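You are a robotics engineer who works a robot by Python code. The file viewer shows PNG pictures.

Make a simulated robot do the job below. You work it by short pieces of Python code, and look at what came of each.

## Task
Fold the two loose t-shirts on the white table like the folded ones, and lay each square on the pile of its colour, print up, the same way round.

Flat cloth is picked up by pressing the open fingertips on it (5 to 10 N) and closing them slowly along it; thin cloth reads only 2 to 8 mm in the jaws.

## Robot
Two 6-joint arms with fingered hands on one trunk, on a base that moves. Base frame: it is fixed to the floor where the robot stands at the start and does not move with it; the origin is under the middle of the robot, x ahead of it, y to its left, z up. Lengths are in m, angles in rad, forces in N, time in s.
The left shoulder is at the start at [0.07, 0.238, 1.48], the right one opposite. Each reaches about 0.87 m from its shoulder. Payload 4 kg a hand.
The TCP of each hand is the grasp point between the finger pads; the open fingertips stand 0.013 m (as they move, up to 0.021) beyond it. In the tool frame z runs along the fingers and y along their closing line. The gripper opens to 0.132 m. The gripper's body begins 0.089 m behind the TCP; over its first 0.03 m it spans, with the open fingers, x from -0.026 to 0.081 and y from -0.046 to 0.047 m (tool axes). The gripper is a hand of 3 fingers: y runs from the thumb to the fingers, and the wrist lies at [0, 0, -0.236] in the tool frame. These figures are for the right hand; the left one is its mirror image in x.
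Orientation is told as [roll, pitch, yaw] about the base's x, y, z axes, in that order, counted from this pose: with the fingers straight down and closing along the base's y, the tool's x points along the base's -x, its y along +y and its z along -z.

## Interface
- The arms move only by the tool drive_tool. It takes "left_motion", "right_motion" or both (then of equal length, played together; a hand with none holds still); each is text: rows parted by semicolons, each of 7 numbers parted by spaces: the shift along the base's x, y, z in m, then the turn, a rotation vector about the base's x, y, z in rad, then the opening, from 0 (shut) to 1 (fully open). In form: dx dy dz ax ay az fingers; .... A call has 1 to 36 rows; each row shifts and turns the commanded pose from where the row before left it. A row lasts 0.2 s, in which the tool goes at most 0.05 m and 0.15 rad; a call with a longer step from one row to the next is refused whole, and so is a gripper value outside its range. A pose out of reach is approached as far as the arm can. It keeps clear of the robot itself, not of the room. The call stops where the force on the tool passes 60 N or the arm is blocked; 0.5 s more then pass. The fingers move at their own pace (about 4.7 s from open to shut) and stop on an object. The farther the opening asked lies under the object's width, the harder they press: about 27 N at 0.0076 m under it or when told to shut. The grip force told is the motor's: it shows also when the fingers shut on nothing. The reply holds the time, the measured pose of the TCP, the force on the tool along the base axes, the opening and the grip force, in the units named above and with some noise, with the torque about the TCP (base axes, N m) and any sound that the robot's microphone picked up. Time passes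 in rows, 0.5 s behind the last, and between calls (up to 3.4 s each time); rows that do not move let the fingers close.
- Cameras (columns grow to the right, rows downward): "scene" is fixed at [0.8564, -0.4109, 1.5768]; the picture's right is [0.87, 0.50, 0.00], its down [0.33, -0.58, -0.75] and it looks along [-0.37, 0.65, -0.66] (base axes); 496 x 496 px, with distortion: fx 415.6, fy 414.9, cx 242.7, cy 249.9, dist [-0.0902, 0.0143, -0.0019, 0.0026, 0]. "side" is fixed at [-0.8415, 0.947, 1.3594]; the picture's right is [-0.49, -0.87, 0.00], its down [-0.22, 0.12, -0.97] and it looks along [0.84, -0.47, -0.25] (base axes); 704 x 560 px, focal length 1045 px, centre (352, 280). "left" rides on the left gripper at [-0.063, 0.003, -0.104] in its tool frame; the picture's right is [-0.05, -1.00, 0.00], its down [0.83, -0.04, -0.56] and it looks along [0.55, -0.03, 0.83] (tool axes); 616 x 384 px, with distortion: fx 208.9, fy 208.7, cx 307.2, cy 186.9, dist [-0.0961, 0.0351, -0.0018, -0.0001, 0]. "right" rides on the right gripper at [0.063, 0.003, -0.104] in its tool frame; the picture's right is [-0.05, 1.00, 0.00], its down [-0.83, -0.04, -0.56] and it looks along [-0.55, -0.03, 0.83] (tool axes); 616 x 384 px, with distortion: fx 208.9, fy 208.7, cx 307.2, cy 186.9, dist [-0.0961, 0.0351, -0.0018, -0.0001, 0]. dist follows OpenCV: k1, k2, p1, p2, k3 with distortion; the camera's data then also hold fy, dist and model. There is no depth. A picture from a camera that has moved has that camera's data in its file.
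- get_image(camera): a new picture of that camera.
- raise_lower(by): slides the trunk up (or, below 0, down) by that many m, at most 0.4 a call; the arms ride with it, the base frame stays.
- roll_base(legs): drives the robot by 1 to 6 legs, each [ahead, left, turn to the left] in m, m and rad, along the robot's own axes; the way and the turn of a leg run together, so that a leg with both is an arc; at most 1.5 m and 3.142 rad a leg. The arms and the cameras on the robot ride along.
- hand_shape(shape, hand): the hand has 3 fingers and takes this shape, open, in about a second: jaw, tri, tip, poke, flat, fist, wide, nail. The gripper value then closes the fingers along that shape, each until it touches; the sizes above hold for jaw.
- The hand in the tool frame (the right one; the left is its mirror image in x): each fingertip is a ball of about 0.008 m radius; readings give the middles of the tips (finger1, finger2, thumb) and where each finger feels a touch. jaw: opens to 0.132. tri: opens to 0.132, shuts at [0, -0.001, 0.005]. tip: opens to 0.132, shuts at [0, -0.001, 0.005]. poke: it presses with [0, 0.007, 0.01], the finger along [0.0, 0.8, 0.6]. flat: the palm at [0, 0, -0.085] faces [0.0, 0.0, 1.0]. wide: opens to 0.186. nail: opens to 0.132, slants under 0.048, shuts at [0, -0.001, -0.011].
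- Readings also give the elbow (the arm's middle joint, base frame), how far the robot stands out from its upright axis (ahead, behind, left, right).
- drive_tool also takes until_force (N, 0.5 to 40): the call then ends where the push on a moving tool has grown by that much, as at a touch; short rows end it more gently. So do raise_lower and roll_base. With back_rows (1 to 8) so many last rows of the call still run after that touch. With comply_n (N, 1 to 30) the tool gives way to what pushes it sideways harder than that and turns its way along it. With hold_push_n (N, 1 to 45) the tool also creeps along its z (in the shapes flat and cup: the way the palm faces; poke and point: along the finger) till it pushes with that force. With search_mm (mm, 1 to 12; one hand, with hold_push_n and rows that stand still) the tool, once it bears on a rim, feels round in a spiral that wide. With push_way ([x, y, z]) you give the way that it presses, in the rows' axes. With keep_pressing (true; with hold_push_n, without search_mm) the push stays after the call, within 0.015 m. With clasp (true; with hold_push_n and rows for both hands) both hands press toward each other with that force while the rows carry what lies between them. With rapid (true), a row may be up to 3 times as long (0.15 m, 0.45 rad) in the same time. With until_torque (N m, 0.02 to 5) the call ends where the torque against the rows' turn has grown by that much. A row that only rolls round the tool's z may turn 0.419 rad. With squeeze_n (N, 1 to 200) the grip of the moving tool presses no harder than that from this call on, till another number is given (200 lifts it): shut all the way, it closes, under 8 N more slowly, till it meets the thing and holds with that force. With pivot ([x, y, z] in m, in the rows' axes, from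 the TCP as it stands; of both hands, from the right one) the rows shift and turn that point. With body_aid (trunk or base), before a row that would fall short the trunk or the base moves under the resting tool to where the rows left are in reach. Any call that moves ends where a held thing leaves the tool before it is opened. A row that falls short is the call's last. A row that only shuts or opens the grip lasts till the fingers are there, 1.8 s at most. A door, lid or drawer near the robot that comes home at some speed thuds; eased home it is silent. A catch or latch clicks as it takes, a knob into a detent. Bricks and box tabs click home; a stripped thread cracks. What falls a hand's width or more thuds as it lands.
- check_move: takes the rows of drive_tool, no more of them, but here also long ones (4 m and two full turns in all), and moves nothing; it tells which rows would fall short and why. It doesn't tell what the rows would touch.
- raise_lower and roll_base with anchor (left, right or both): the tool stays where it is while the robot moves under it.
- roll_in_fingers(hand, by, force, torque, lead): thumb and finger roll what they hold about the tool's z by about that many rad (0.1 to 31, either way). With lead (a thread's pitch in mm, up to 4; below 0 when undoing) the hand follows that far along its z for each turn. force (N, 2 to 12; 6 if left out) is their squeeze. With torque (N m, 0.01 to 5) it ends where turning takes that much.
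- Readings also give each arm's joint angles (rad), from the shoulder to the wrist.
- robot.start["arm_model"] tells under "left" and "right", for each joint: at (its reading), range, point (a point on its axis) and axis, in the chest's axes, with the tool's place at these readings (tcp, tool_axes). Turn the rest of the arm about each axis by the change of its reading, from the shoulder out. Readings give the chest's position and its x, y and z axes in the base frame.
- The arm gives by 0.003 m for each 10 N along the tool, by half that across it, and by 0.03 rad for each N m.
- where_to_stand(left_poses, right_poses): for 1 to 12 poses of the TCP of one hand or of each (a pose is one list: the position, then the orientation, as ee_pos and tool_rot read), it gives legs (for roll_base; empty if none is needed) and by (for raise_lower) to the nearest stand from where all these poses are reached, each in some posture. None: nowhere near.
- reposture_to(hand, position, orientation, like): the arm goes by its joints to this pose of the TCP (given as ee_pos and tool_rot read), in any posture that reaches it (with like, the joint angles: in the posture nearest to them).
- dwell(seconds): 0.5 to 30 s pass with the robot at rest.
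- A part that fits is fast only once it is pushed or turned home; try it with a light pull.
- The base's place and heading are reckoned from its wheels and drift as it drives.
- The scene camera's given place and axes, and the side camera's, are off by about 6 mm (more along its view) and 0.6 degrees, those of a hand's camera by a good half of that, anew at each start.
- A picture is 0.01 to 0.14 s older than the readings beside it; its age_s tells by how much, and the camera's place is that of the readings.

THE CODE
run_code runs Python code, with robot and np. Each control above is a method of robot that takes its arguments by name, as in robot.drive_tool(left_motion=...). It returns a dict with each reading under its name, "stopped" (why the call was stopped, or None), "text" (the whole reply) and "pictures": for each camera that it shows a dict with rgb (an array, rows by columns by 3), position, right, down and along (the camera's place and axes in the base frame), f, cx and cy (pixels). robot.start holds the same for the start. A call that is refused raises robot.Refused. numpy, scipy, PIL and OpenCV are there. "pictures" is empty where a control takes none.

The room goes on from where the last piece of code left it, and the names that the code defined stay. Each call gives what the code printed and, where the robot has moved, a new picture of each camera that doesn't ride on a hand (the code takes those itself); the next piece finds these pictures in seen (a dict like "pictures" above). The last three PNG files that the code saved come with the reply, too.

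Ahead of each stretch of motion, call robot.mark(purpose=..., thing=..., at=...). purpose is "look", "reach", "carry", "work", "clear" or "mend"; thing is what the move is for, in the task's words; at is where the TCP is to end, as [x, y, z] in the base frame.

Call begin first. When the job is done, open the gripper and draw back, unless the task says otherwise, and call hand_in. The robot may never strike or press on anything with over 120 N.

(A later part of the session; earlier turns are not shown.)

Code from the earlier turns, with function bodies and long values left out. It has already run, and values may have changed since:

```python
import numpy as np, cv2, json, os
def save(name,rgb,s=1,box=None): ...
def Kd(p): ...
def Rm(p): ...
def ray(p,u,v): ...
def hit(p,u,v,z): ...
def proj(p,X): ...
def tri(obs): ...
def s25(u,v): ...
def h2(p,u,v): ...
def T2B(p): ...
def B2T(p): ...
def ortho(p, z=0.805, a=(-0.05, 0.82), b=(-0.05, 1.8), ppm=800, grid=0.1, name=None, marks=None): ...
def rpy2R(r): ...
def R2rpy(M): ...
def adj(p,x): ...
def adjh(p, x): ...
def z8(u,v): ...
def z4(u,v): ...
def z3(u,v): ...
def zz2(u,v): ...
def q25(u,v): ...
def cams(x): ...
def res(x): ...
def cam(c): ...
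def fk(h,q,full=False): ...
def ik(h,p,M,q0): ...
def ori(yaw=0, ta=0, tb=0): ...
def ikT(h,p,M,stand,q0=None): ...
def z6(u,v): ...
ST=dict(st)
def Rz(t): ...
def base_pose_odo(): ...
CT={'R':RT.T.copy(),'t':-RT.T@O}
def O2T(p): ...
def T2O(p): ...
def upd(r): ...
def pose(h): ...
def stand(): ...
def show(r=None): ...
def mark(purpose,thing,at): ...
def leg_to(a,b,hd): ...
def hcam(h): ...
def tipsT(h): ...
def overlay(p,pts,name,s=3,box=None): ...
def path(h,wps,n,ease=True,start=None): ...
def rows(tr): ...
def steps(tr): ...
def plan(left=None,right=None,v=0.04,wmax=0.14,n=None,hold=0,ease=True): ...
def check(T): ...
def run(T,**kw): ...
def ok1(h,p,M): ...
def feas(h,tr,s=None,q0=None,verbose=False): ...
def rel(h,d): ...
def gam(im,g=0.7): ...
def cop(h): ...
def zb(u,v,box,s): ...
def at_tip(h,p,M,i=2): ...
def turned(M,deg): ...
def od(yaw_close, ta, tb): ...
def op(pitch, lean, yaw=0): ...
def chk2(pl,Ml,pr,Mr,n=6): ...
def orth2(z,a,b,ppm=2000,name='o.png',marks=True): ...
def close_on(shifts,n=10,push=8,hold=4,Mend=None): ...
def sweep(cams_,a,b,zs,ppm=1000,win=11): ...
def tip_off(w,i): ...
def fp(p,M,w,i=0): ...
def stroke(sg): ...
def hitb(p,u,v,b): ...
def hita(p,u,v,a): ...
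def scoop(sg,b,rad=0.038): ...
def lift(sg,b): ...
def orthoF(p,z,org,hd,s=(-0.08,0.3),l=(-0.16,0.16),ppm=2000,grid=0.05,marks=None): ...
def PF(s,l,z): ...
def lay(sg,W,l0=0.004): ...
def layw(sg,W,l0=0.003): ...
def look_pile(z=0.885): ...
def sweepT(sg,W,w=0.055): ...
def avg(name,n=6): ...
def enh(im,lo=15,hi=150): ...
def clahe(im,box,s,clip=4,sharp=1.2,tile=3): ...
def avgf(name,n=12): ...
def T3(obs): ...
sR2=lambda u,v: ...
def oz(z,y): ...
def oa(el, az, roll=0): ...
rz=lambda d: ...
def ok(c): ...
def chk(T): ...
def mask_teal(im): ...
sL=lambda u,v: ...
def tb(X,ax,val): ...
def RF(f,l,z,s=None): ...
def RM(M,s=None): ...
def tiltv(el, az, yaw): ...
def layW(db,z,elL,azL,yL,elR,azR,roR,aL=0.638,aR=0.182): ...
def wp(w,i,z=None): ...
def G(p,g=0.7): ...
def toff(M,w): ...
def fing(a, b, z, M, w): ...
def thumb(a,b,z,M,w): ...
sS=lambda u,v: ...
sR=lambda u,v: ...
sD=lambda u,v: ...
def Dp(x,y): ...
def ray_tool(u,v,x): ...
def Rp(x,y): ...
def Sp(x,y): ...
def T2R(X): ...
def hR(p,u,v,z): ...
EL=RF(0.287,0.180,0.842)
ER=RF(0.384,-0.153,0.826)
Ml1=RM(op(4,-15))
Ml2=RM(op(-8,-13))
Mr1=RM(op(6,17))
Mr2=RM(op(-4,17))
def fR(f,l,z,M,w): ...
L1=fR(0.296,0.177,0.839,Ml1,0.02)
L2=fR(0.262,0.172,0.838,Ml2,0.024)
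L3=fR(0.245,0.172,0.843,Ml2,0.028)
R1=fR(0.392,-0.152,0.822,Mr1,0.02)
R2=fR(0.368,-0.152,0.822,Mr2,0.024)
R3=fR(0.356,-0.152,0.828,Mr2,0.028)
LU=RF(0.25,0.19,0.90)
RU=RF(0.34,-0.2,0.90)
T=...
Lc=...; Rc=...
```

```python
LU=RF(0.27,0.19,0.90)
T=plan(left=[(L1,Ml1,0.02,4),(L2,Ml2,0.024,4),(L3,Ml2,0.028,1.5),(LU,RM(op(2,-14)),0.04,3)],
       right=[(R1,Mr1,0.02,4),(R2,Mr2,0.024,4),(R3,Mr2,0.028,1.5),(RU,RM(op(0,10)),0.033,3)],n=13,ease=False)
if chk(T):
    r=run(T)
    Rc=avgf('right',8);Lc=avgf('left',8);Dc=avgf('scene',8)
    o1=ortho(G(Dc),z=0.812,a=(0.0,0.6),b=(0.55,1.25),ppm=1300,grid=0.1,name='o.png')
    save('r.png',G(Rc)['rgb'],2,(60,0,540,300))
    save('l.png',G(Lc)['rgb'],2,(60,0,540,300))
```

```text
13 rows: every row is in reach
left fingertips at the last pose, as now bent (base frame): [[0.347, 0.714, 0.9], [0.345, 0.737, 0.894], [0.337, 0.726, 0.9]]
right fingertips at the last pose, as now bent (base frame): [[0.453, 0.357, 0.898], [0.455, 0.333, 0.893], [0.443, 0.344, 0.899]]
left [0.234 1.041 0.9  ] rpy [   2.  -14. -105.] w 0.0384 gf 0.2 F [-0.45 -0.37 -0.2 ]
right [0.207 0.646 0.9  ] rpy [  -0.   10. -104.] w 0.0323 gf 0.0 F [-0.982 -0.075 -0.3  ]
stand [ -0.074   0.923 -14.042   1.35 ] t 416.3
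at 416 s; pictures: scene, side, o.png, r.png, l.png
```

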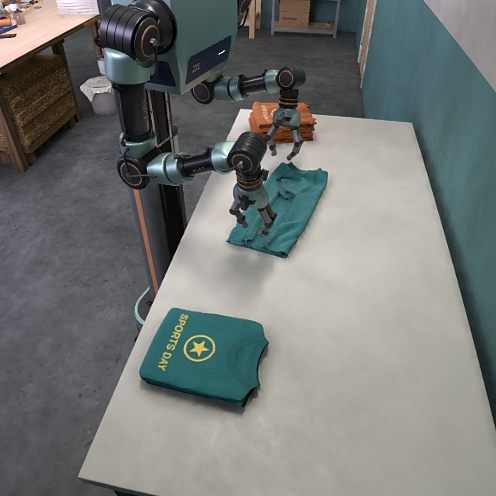

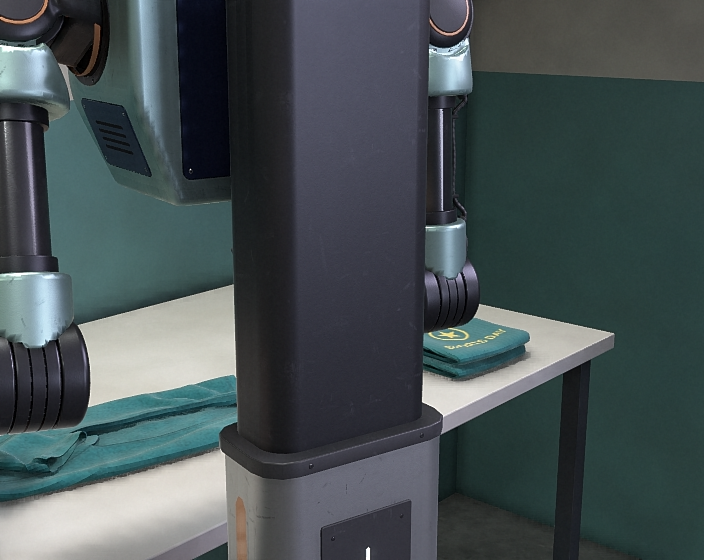

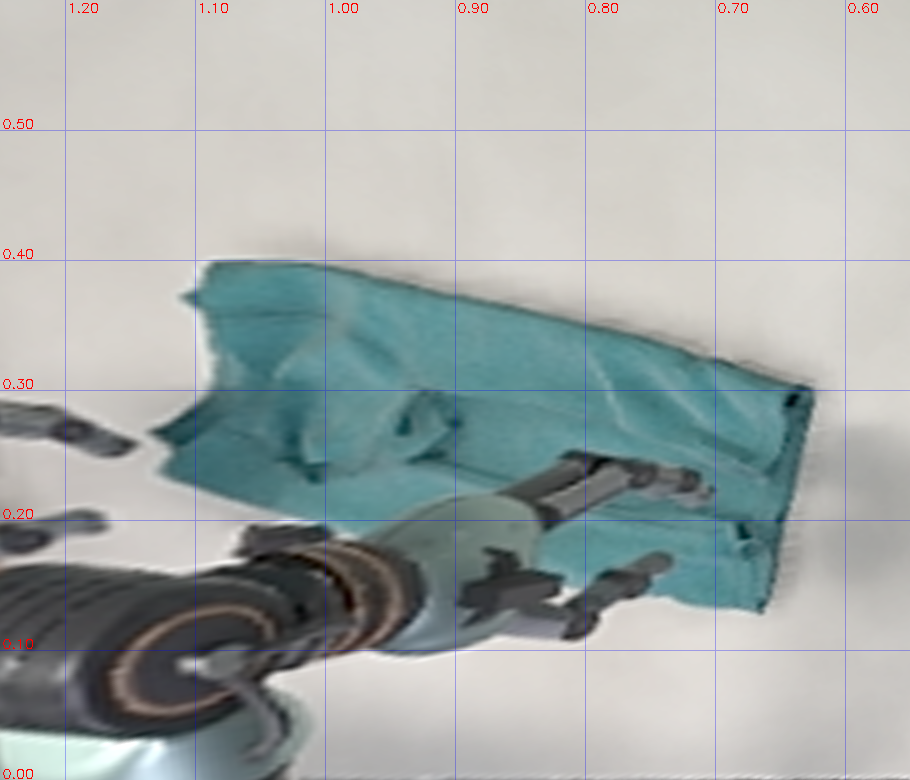

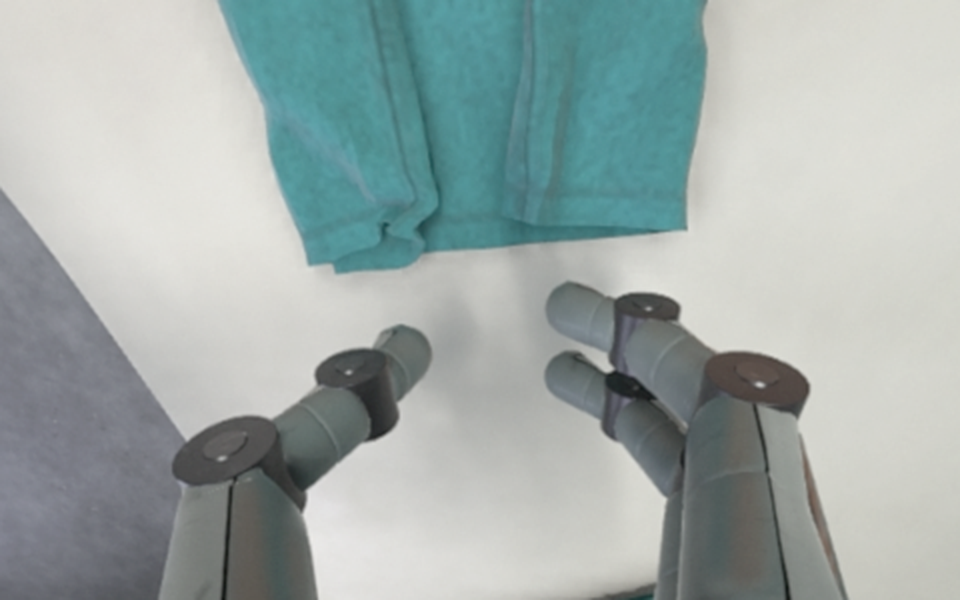

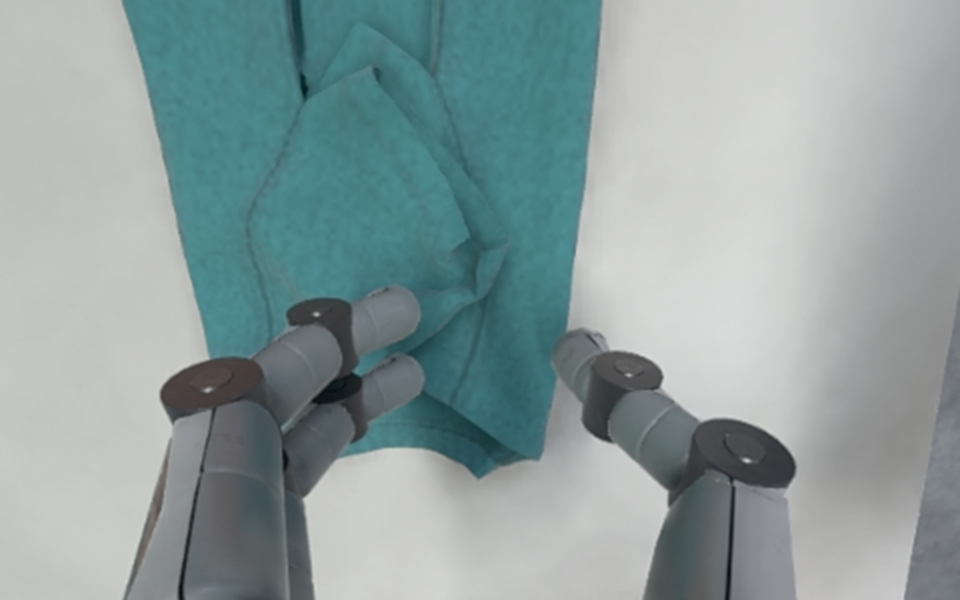

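```python
mark('reach','teal t-shirt: middle of the folded strip',(0.267,0.91,0.82))
r=upd(robot.roll_base(legs=[leg_to(-0.15,0.685,0)]))
show(r)
Lc=avgf('left',8);Dc=avgf('scene',8)
o1=ortho(G(Dc),z=0.812,a=(0.0,0.6),b=(0.55,1.25),ppm=1300,grid=0.1,name='o.png')
o3=ortho(G(Lc),z=0.812,a=(0.0,0.6),b=(0.55,1.25),ppm=1300,grid=0.1,name='o3.png')
```

```text
left [0.12  0.878 0.9  ] rpy [  2. -14. -90.] w 0.0384 gf 0.0 F [-0.484 -0.465 -0.1  ]
right [0.192 0.488 0.9  ] rpy [ -0.  10. -90.] w 0.0323 gf 0.1 F [-0.821  0.08  -0.1  ]
stand [-0.15   0.681  0.625  1.35 ] t 418.6
at 419 s; pictures: scene, side, o.png, o3.png
```

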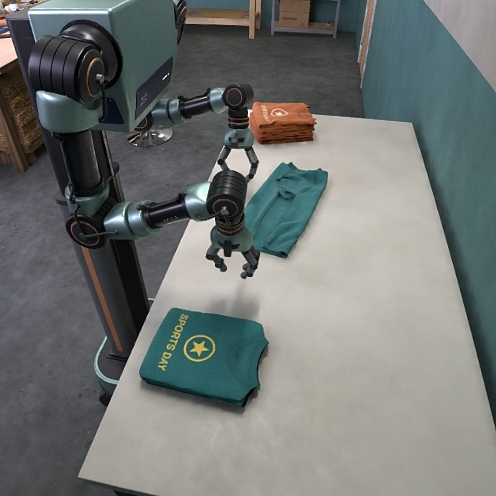

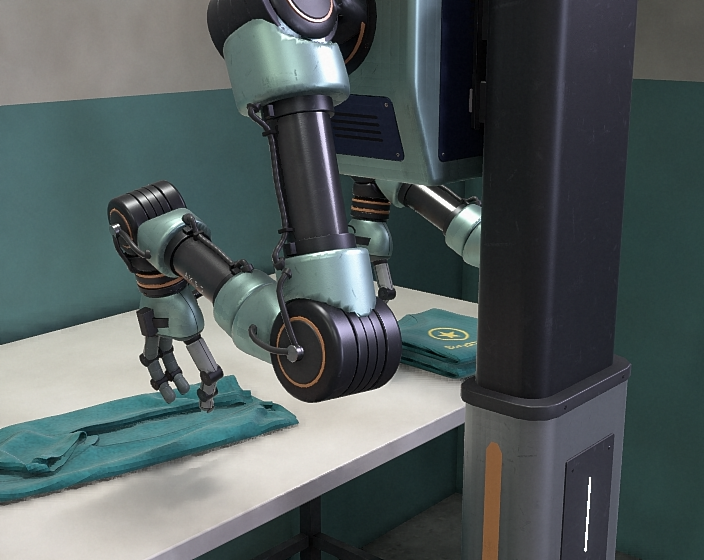

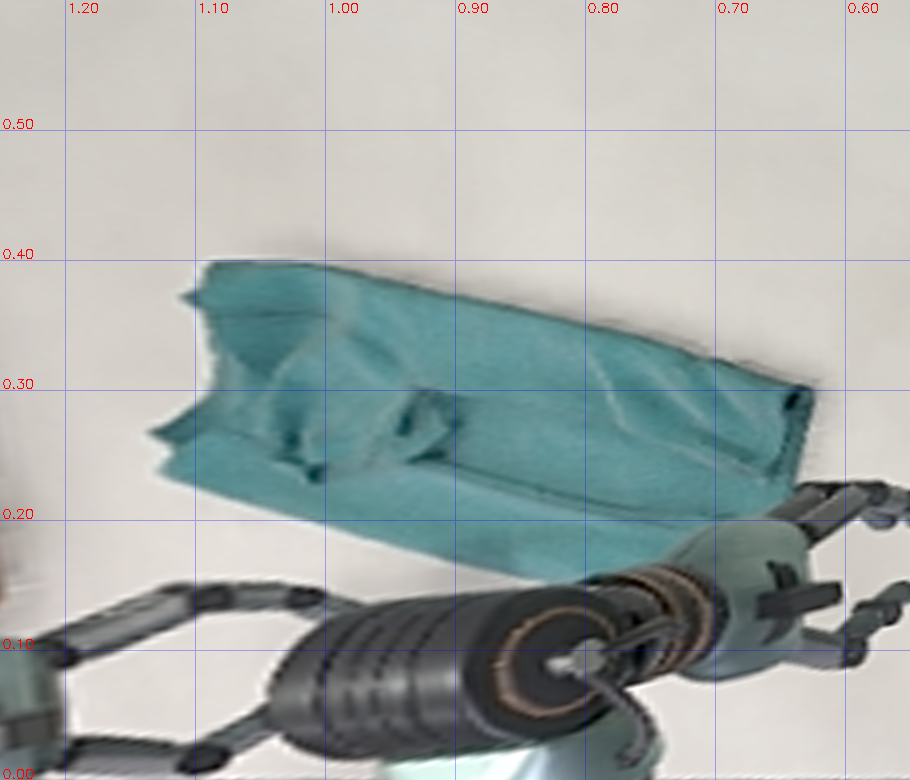

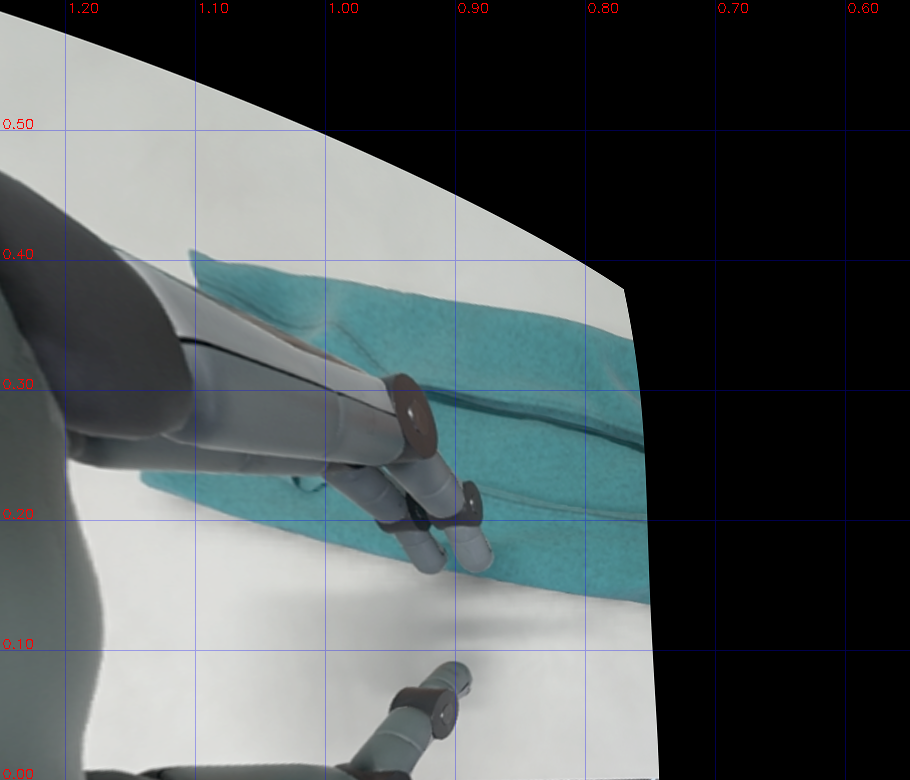

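```python
Ms=op(-2.3,0,-102.5);C0=np.array([0.268,0.91,0.826])
mark('reach','teal t-shirt: middle of the folded strip',C0)
T=plan(left=[((0.22,0.90,0.905),op(-1,-5,-60),0.095,3),((0.266,0.91,0.875),op(-2.3,0,-98),0.132,2),(C0,Ms,0.132,1.5)],n=19)
Tc=plan(left=[((0.22,0.90,0.905),op(-1,-5,-60),0.095,3),((0.266,0.91,0.875),op(-2.3,0,-98),0.132,2),(C0,Ms,0.132,1.5),((0.26,0.905,0.82),op(-2.3,0,-50),0.132,3),((0.20,0.90,0.82),op(-2.3,0,4),0.132,3)],n=36)
print(steps(T['left']))
if chk(Tc):
    r=run(T)
    p,_=pose('left')
    T=plan(left=[(p,Ms,0.132)],n=1,hold=4)
    r=run(T,hold_push_n=5)
    print(tipsT('left'))
    Lc=avgf('left',6)
    save('l.png',G(Lc)['rgb'],1.5)
```

```text
(np.float64(0.014033035552195984), 0.14942630685467592)
36 rows: left hand would fall short: row 5, 6, 7, 8, 9, 10 (row 5: joint 5 at its end (1 is at the shoulder); short by 0.004 m and 0.035 rad; another posture of the arm reaches the last pose; with body_aid the robot looks for a place from which the rows are in reach)
left fingertips at the last pose, as now bent (base frame): [[0.385, 0.582, 0.813], [0.376, 0.604, 0.814], [0.328, 0.57, 0.817]]
at 419 s; pictures: scene, side
```

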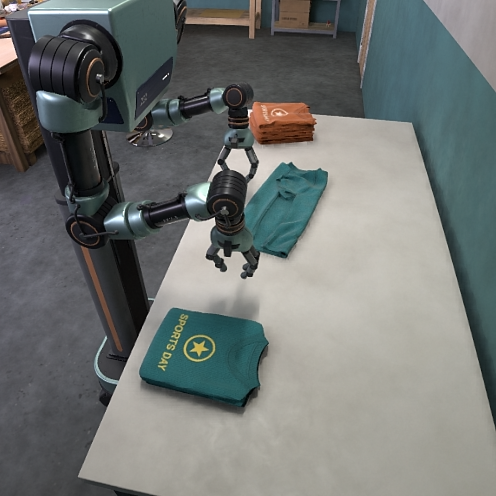

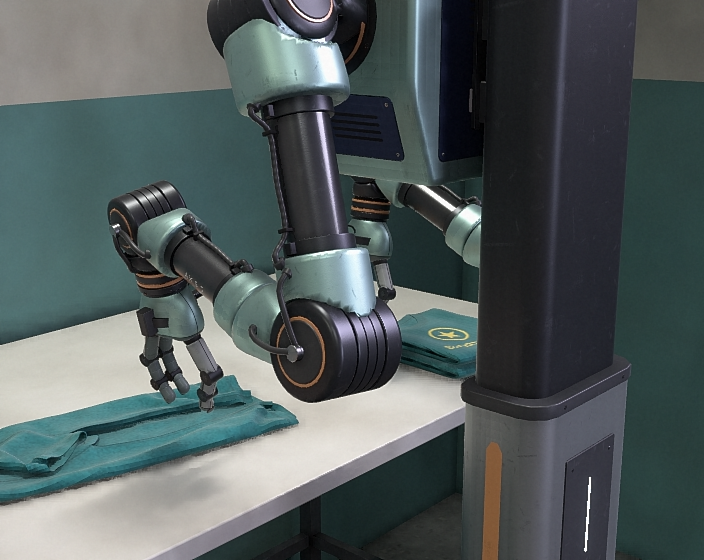

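```python
W=[((0.22,0.90,0.89),ori(-145,6,-4),0.095,3),((0.266,0.91,0.868),ori(-187,2,2),0.132,2),(C0,Ms,0.132,1.5)]
T=plan(left=W,n=20)
Tc=plan(left=W+[((0.26,0.905,0.82),op(-2.3,0,-50),0.132,3),((0.20,0.90,0.82),op(-2.3,0,4),0.132,3)],n=36)
print(steps(T['left']))
if chk(Tc):
    r=run(T)
    p,_=pose('left')
    T=plan(left=[(p,Ms,0.132)],n=1,hold=4)
    r=run(T,hold_push_n=5)
    print(tipsT('left'))
    Lc=avgf('left',6)
    save('l.png',G(Lc)['rgb'],1.5)
```

```text
(np.float64(0.012863767376177872), 0.15128471880042446)
36 rows: every row is in reach
left fingertips at the last pose, as now bent (base frame): [[0.385, 0.582, 0.813], [0.376, 0.604, 0.814], [0.328, 0.57, 0.817]]
Traceback (most recent call last):
  File "code193", line 7, in <module>
    r=run(T)
  File "code11", line 43, in run
    r=upd(robot.drive_tool(**{h+'_motion':rows(t[i:i+37]) for h,t in T.items()},**kw))
          ~~~~~~~~~~~~~~~~^^^^^^^^^^^^^^^^^^^^^^^^^^^^^^^^^^^^^^^^^^^^^^^^^^^^^^^^^^^
Refused: row 11 steps farther than a row can; nothing moved
at 419 s; pictures: scene, side
```

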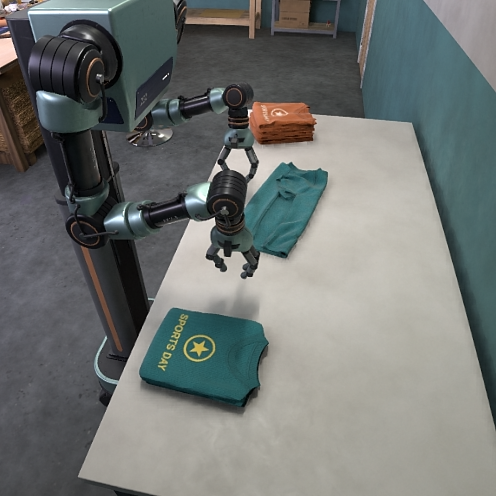

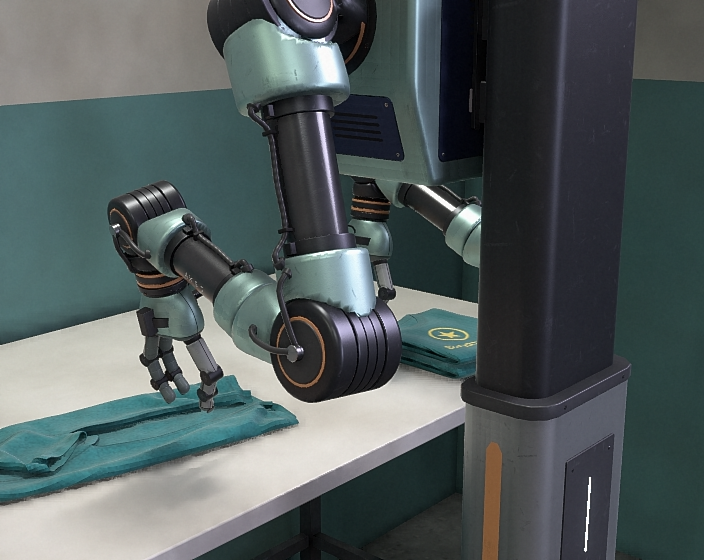

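```python
T=plan(left=W,n=22)
print(steps(T['left']))
r=run(T)
p,_=pose('left')
T=plan(left=[(p,Ms,0.132)],n=1,hold=4)
r=run(T,hold_push_n=5)
print(tipsT('left'))
Lc=avgf('left',6)
save('l.png',G(Lc)['rgb'],1.5)
```

```text
(np.float64(0.01168806692921668), 0.13757939644195427)
left [0.269 0.911 0.826] rpy [ -2.  -0. 167.] w 0.1318 gf 0.0 F [0.006 0.316 0.2  ]
right [0.192 0.488 0.9  ] rpy [ -0.  10. -90.] w 0.0323 gf 0.1 F [-0.915  0.113 -0.2  ]
stand [-0.15   0.681  0.625  1.35 ] t 423.6
left [0.268 0.911 0.818] rpy [ -2.   0. 168.] w 0.1318 gf 0.1 F [0.046 0.727 2.7  ]
right [0.192 0.488 0.9  ] rpy [ -0.  10. -90.] w 0.0323 gf 0.1 F [-0.821  0.08  -0.1  ]
stand [-0.15   0.681  0.625  1.35 ] t 424.8
[[0.241 0.841 0.809]
 [0.264 0.836 0.81 ]
 [0.284 0.984 0.817]]
at 425 s; pictures: scene, side, l.png
```

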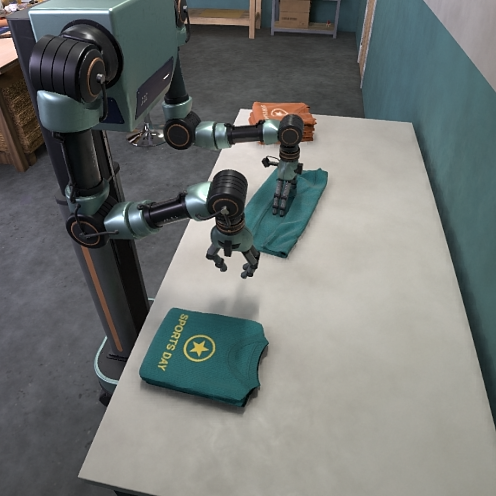

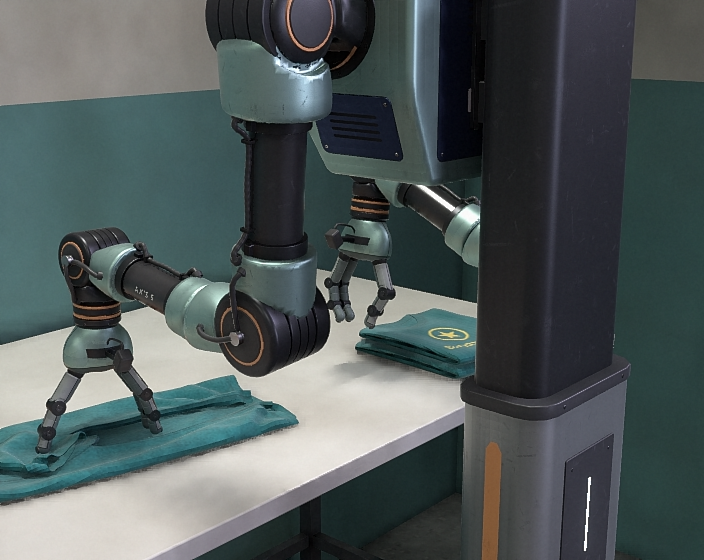

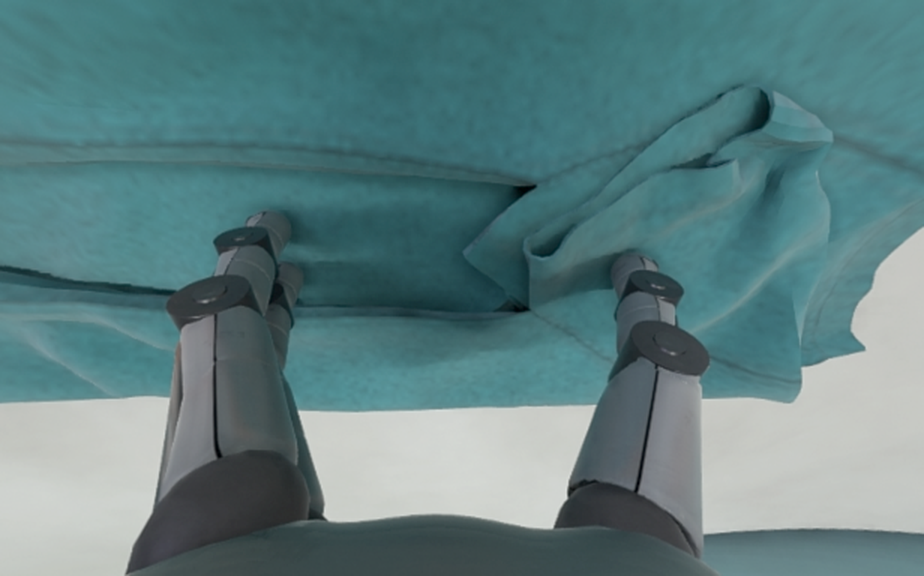

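```python
print([l for l in ST['text'].split('\n') if 'left' in l and ('moment' in l or 'force' in l or 'touch' in l or 'fingertips' in l)])
print(CT['R']@np.array(ST['left_moment']) if 'left_moment' in ST else [k for k in ST])
```

```text
['left_ft_force: [-0.2, 0.7, 2.7]', 'left_mean force: [-0.12, 0.19, 0.35]', 'left_moment: [-0.17, -0.05, 0.03]', 'left_grip_force: 0.1', 'left_fingertips: [[-0.0119, 0.0736, 0.0058], [0.0116, 0.0739, 0.0052], [-0.0002, -0.0754, 0.0037]]']
[-0.177  0.01   0.03 ]
at 425 s; pictures: none, as the robot has not moved
```

```python
p,_=pose('left')
mark('work','teal t-shirt: turn the strip',(0.20,0.90,0.817))
Ms=op(-1.0,0,-102.5)
T=plan(left=[(p-[0,0,0.001],Ms,0.132)],n=1,hold=2)
r=run(T,hold_push_n=5)
print(tipsT('left'),CT['R']@np.array(ST['left_moment']))
```

```text
left [0.268 0.911 0.816] rpy [ -1.   0. 167.] w 0.1313 gf 0.0 F [-0.121  0.256  4.3  ]
right [0.192 0.488 0.9  ] rpy [ -0.  10. -90.] w 0.0323 gf 0.2 F [-0.915  0.113 -0.2  ]
stand [-0.15   0.681  0.625  1.35 ] t 425.9
[[0.24  0.841 0.81 ]
 [0.263 0.836 0.809]
 [0.285 0.985 0.813]] [0.   0.   0.04]
at 426 s; pictures: scene, side
```

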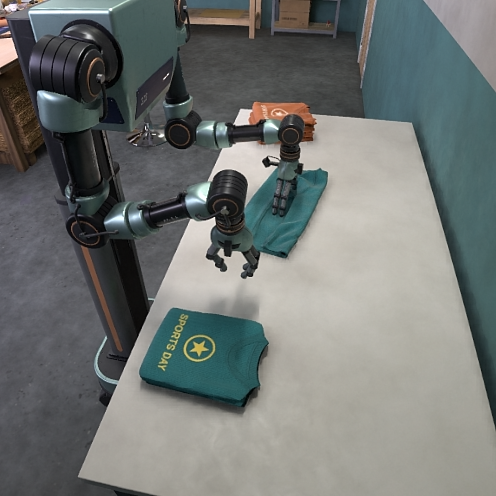

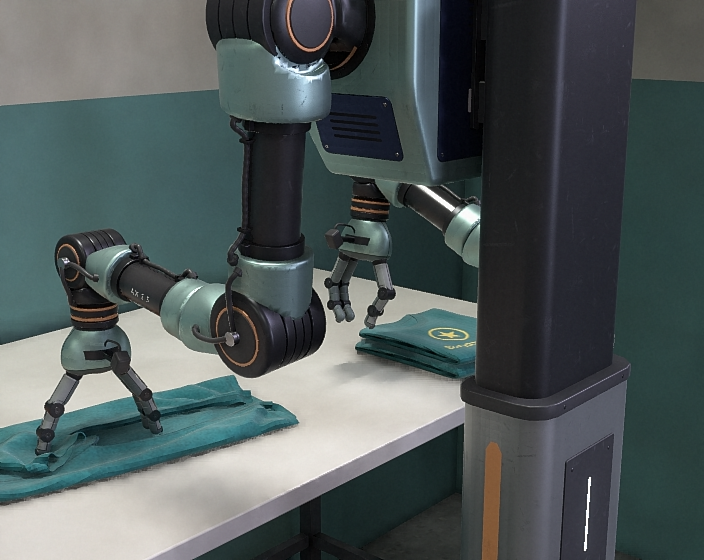

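```python
p,_=pose('left')
T=plan(left=[((0.265,0.905,p[2]),op(-1,0,-52),0.132,1),((0.245,0.90,p[2]),op(-1,0,0),0.132,1)],wmax=0.09)
print(len(T['left']))
if chk(T):
    r=run(T,hold_push_n=5)
    Dc=avgf('scene',8);Lc=avgf('left',6)
    o1=ortho(G(Dc),z=0.812,a=(-0.1,0.6),b=(0.6,1.25),ppm=1300,grid=0.1,name='o.png')
    save('l.png',G(Lc)['rgb'],1.5)
```

```text
27
26 rows: every row is in reach
left fingertips at the last pose, as now bent (base frame): [[0.472, 0.61, 0.809], [0.463, 0.632, 0.809], [0.326, 0.571, 0.812]]
left [0.245 0.9   0.816] rpy [ -1.   0. -90.] w 0.1314 gf 0.0 F [0.538 0.021 4.6  ]
right [0.192 0.488 0.9  ] rpy [ -0.  10. -90.] w 0.0323 gf 0.1 F [-0.976  0.241 -0.1  ]
stand [-0.15   0.681  0.625  1.35 ] t 431.7
at 432 s; pictures: scene, side, o.png, l.png
```

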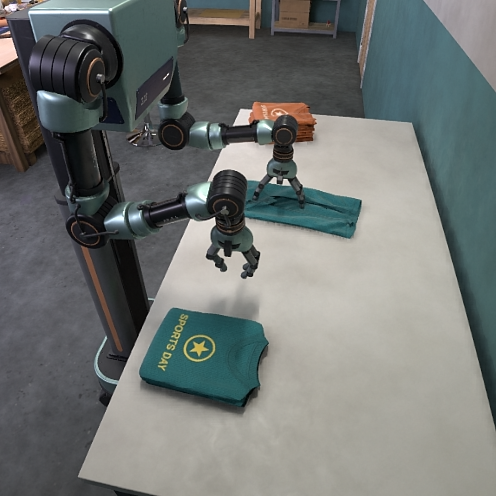

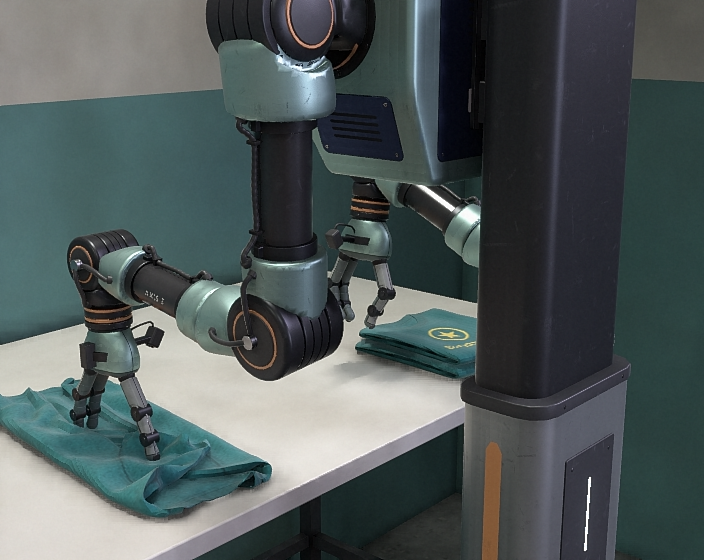

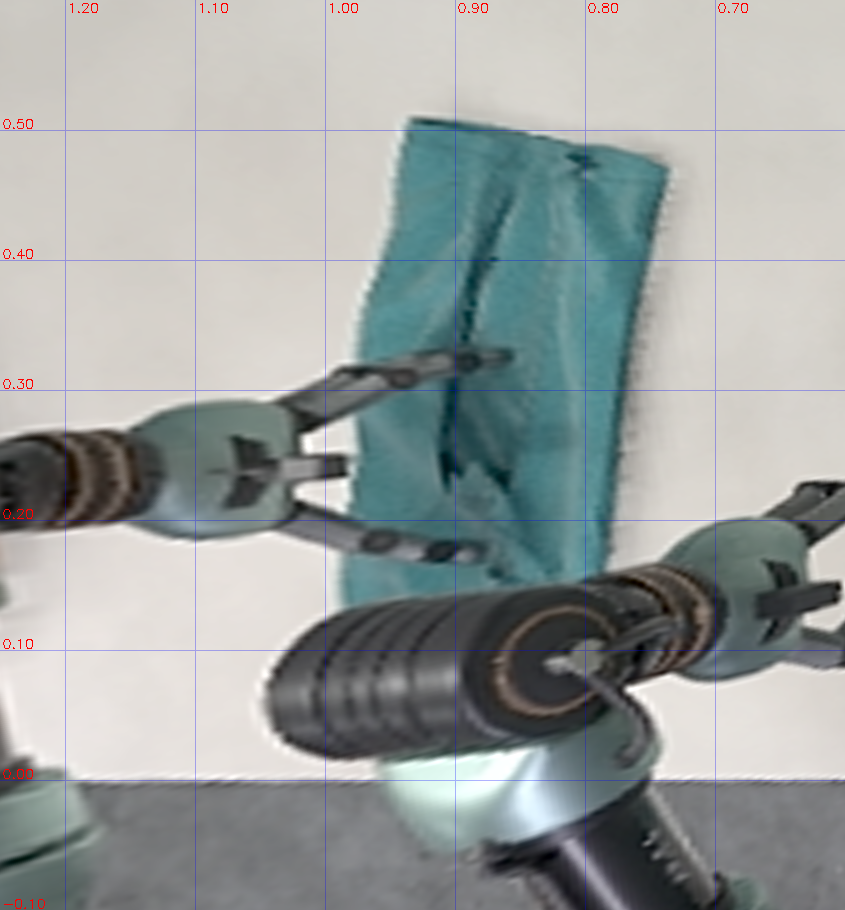

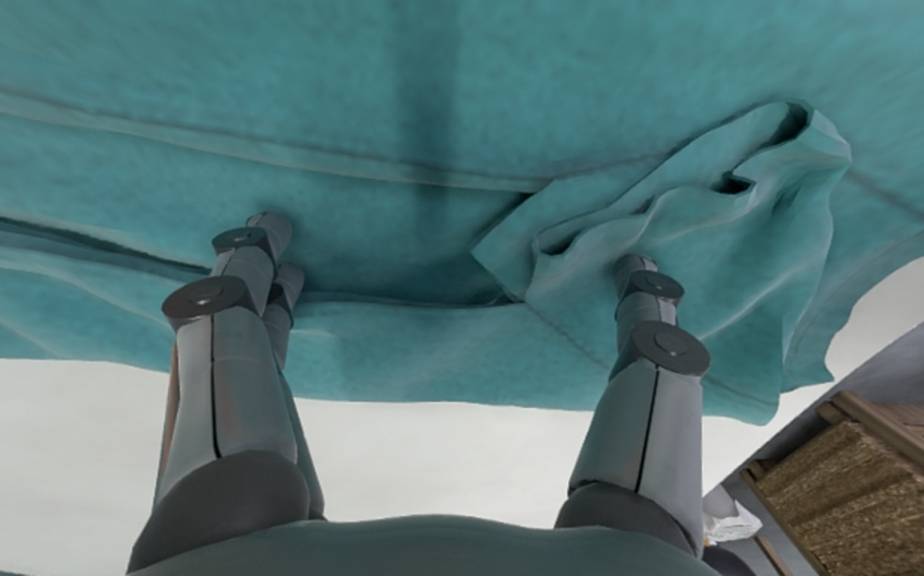

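```python
Sc=avgf('side',10)
o1=ortho(G(Sc),z=0.808,a=(-0.1,0.6),b=(0.6,1.25),ppm=1300,grid=0.1,name='o.png')
save('s.png',G(Sc)['rgb'],3,(0,350,320,550))
o1=ortho(G(Lc),z=0.808,a=(-0.1,0.6),b=(0.6,1.25),ppm=1300,grid=0.1,name='o3.png')
```

```text
at 432 s; pictures: o.png, s.png, o3.png
```

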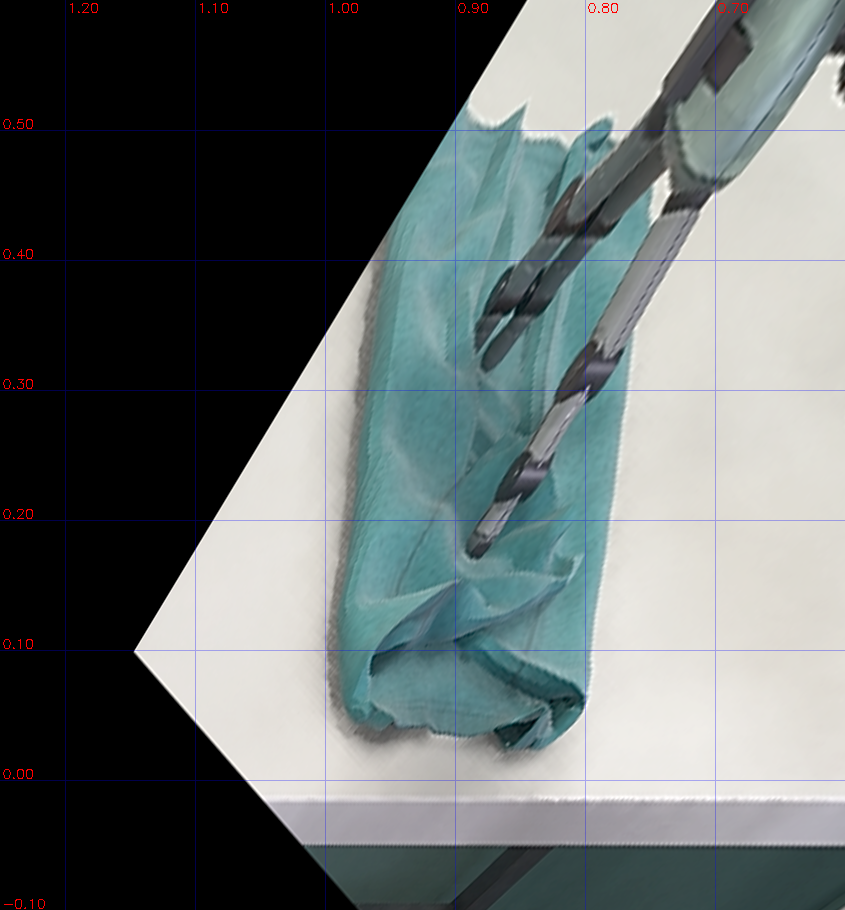

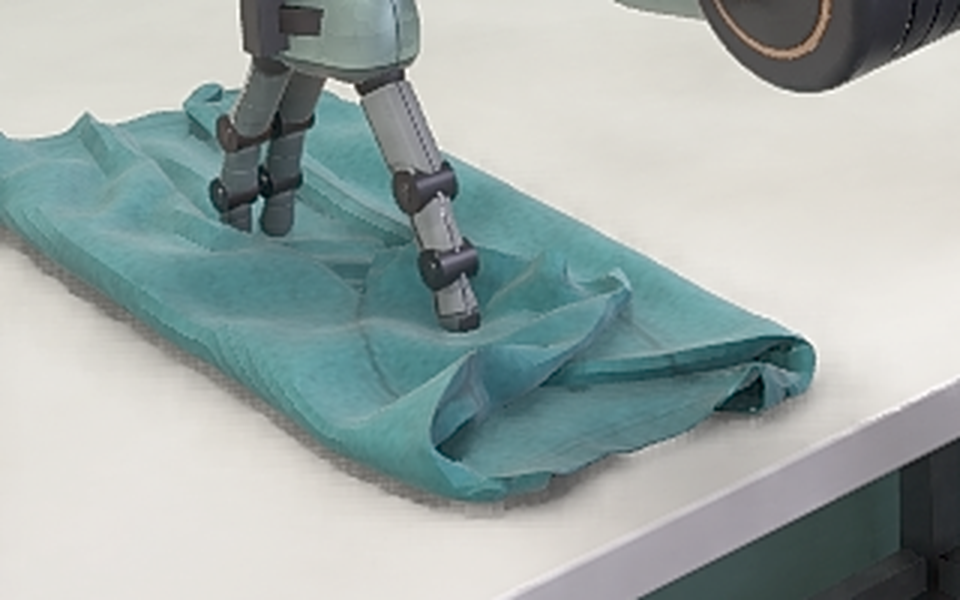

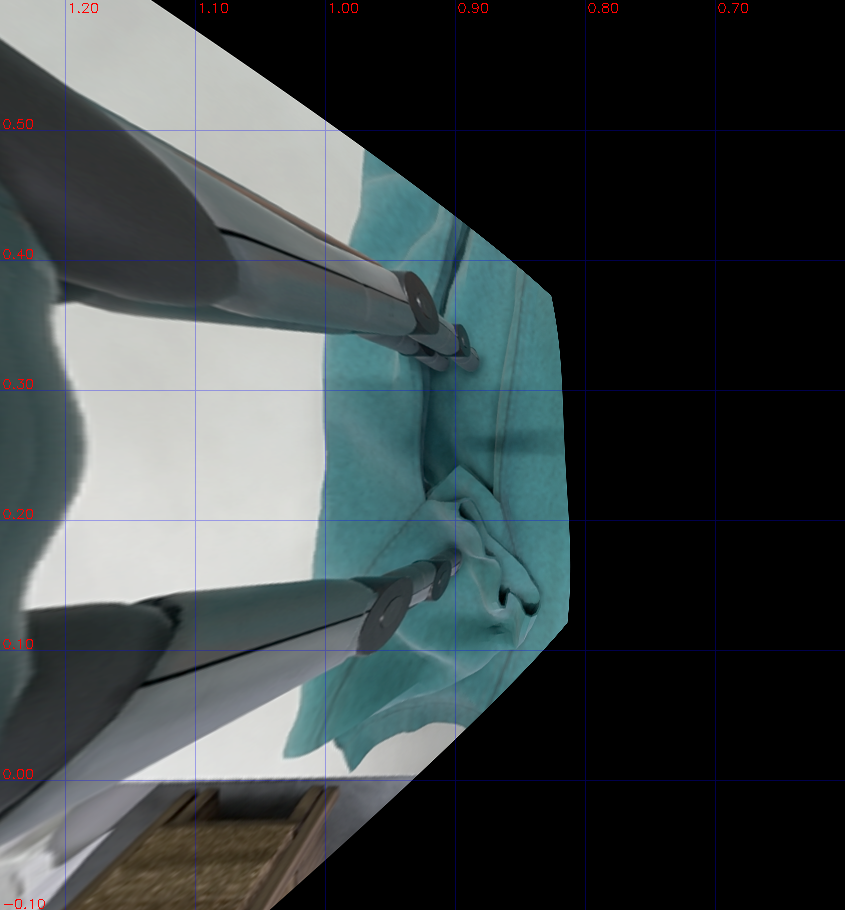

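```python
p,_=pose('left')
mark('work','teal t-shirt: turn the strip',(0.185,0.90,0.817))
T=plan(left=[((0.225,0.90,p[2]),op(-1,0,9),0.132,1),((0.185,0.90,p[2]),op(-1,0,5),0.132,1)],n=9)
if chk(T):
    r=run(T,hold_push_n=5)
    Dc=avgf('scene',8);Lc=avgf('left',6);Sc=avgf('side',8)
    o1=ortho(G(Dc),z=0.812,a=(-0.1,0.6),b=(0.6,1.25),ppm=1300,grid=0.1,name='o.png')
    o1=ortho(G(Lc),z=0.808,a=(-0.1,0.6),b=(0.6,1.25),ppm=1300,grid=0.1,name='o3.png')
    save('s.png',G(Sc)['rgb'],3,(0,360,360,560))
```

```text
9 rows: every row is in reach
left fingertips at the last pose, as now bent (base frame): [[0.413, 0.596, 0.808], [0.403, 0.618, 0.808], [0.273, 0.544, 0.811]]
left [0.185 0.9   0.816] rpy [ -1.   0. -85.] w 0.1317 gf 0.1 F [0.854 0.014 4.8  ]
right [0.192 0.488 0.9  ] rpy [ -0.  10. -90.] w 0.0323 gf 0.0 F [-0.881  0.208 -0.1  ]
stand [-0.15   0.681  0.625  1.35 ] t 434.1
at 434 s; pictures: scene, side, o.png, o3.png, s.png
```

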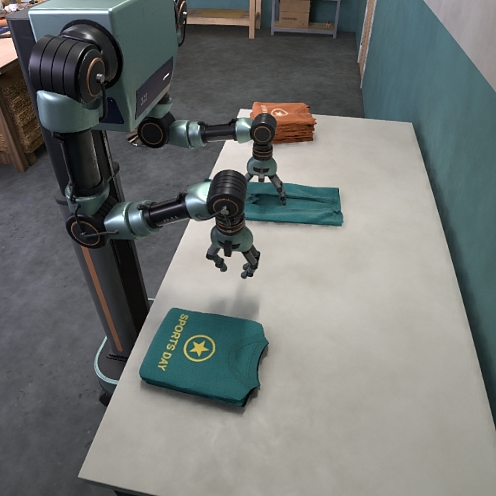

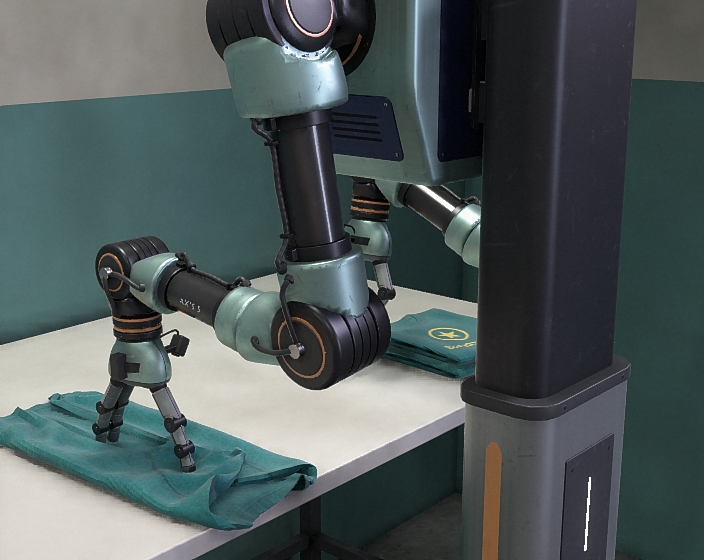

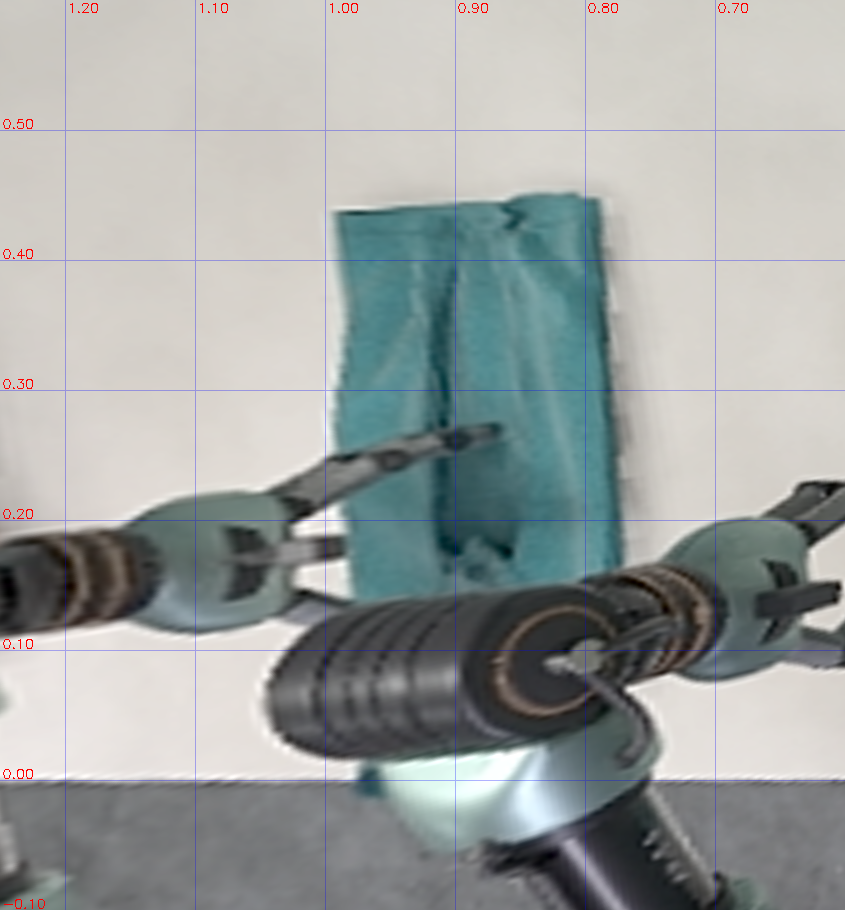

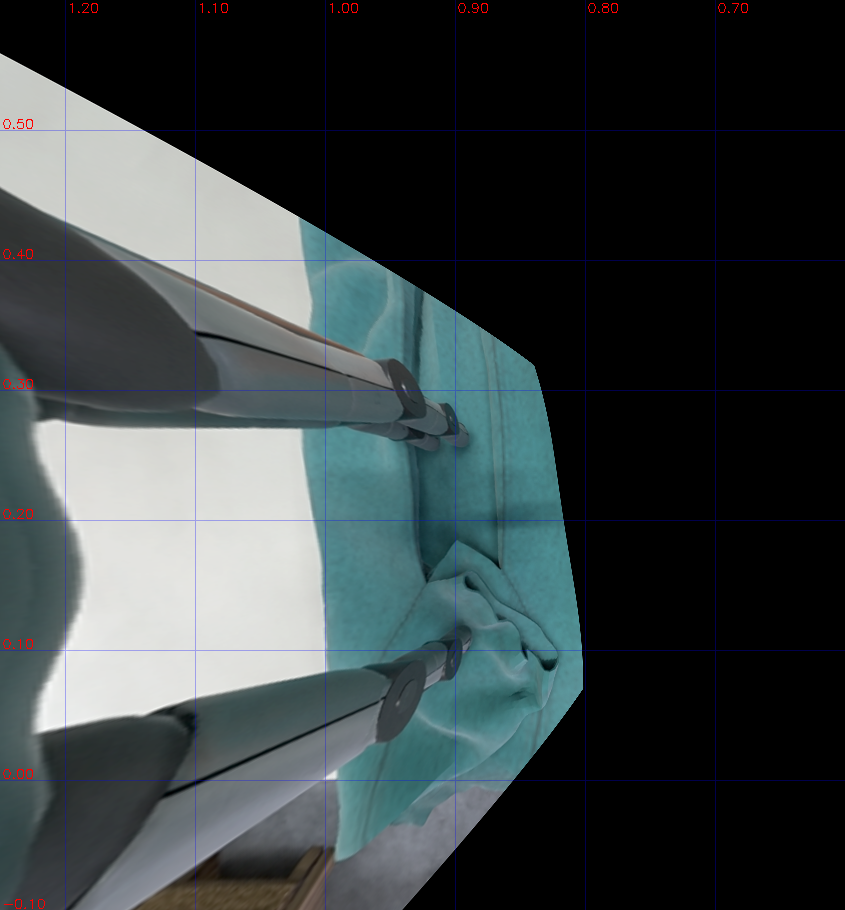

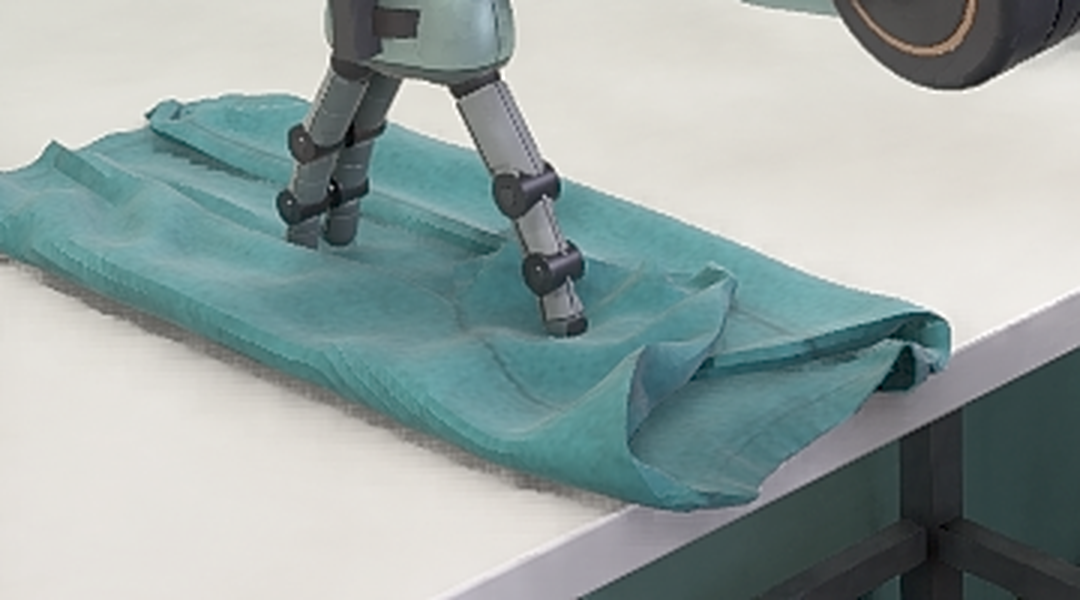

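```python
p,_=pose('left')
T=plan(left=[(p,op(-1,0,2),0.132)],n=2,ease=False)
r=run(T,hold_push_n=5)
p,_=pose('left')
mark('reach','teal t-shirt: hem corners',(0.435,0.965,0.82))
T=plan(left=[(p+[0.003,0,0.03],op(0,0,2),0.132,1.2),((0.28,0.85,0.875),op(3,-12,0),0.08,3),((0.40,0.765,0.875),op(3,-24,0),0.031,3)],
       right=[(None,None,0.033,1.2),((0.28,0.53,0.89),op(3,15,0),0.031,3),((0.40,0.605,0.875),op(3,24,0),0.031,3)],n=18)
print(steps(T['left']))
if chk(T):
    r=run(T)
    r=upd(robot.roll_base(legs=[leg_to(-0.15,0.893,0)]))
    show(r)
    Dc=avgf('scene',8);Lc=avgf('left',6);Rc=avgf('right',6)
    o1=ortho(G(Dc),z=0.812,a=(-0.1,0.6),b=(0.6,1.25),ppm=1300,grid=0.1,name='o.png')
    o1=ortho(G(Lc),z=0.81,a=(0.2,0.55),b=(0.72,1.08),ppm=2400,grid=0.05,name='o3.png')
    o1=ortho(G(Rc),z=0.81,a=(0.2,0.55),b=(0.72,1.08),ppm=2400,grid=0.05,name='o2.png')
```

```text
left [0.185 0.9   0.816] rpy [ -1.  -0. -88.] w 0.1313 gf 0.0 F [-0.04 -0.41  4.3 ]
right [0.192 0.488 0.9  ] rpy [ -0.  10. -90.] w 0.0323 gf 0.0 F [-0.915  0.113 -0.1  ]
stand [-0.15   0.681  0.625  1.35 ] t 435.3
(np.float64(0.022900160493389263), 0.03649781984672816)
18 rows: every row is in reach
left fingertips at the last pose, as now bent (base frame): [[0.661, 0.533, 0.878], [0.655, 0.554, 0.868], [0.517, 0.494, 0.865]]
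right fingertips at the last pose, as now bent (base frame): [[0.661, 0.391, 0.876], [0.669, 0.371, 0.866], [0.617, 0.363, 0.87]]
left [0.399 0.765 0.873] rpy [  3. -24. -92.] w 0.0294 gf 0.0 F [-0.463 -1.003 -0.5  ]
right [0.4   0.606 0.875] rpy [  3.  24. -89.] w 0.0307 gf 0.1 F [-0.511 -0.243 -0.3  ]
stand [-0.15   0.681  0.625  1.35 ] t 439.5
left [0.401 0.976 0.873] rpy [  3. -24. -92.] w 0.0301 gf 0.0 F [-0.463 -1.003 -0.3  ]
right [0.401 0.816 0.875] rpy [  3.  24. -89.] w 0.0307 gf 0.0 F [-0.41  0.04 -0.1 ]
stand [-0.149  0.896 -0.119  1.35 ] t 441.7
at 442 s; pictures: scene, side, o.png, o3.png, o2.png
```

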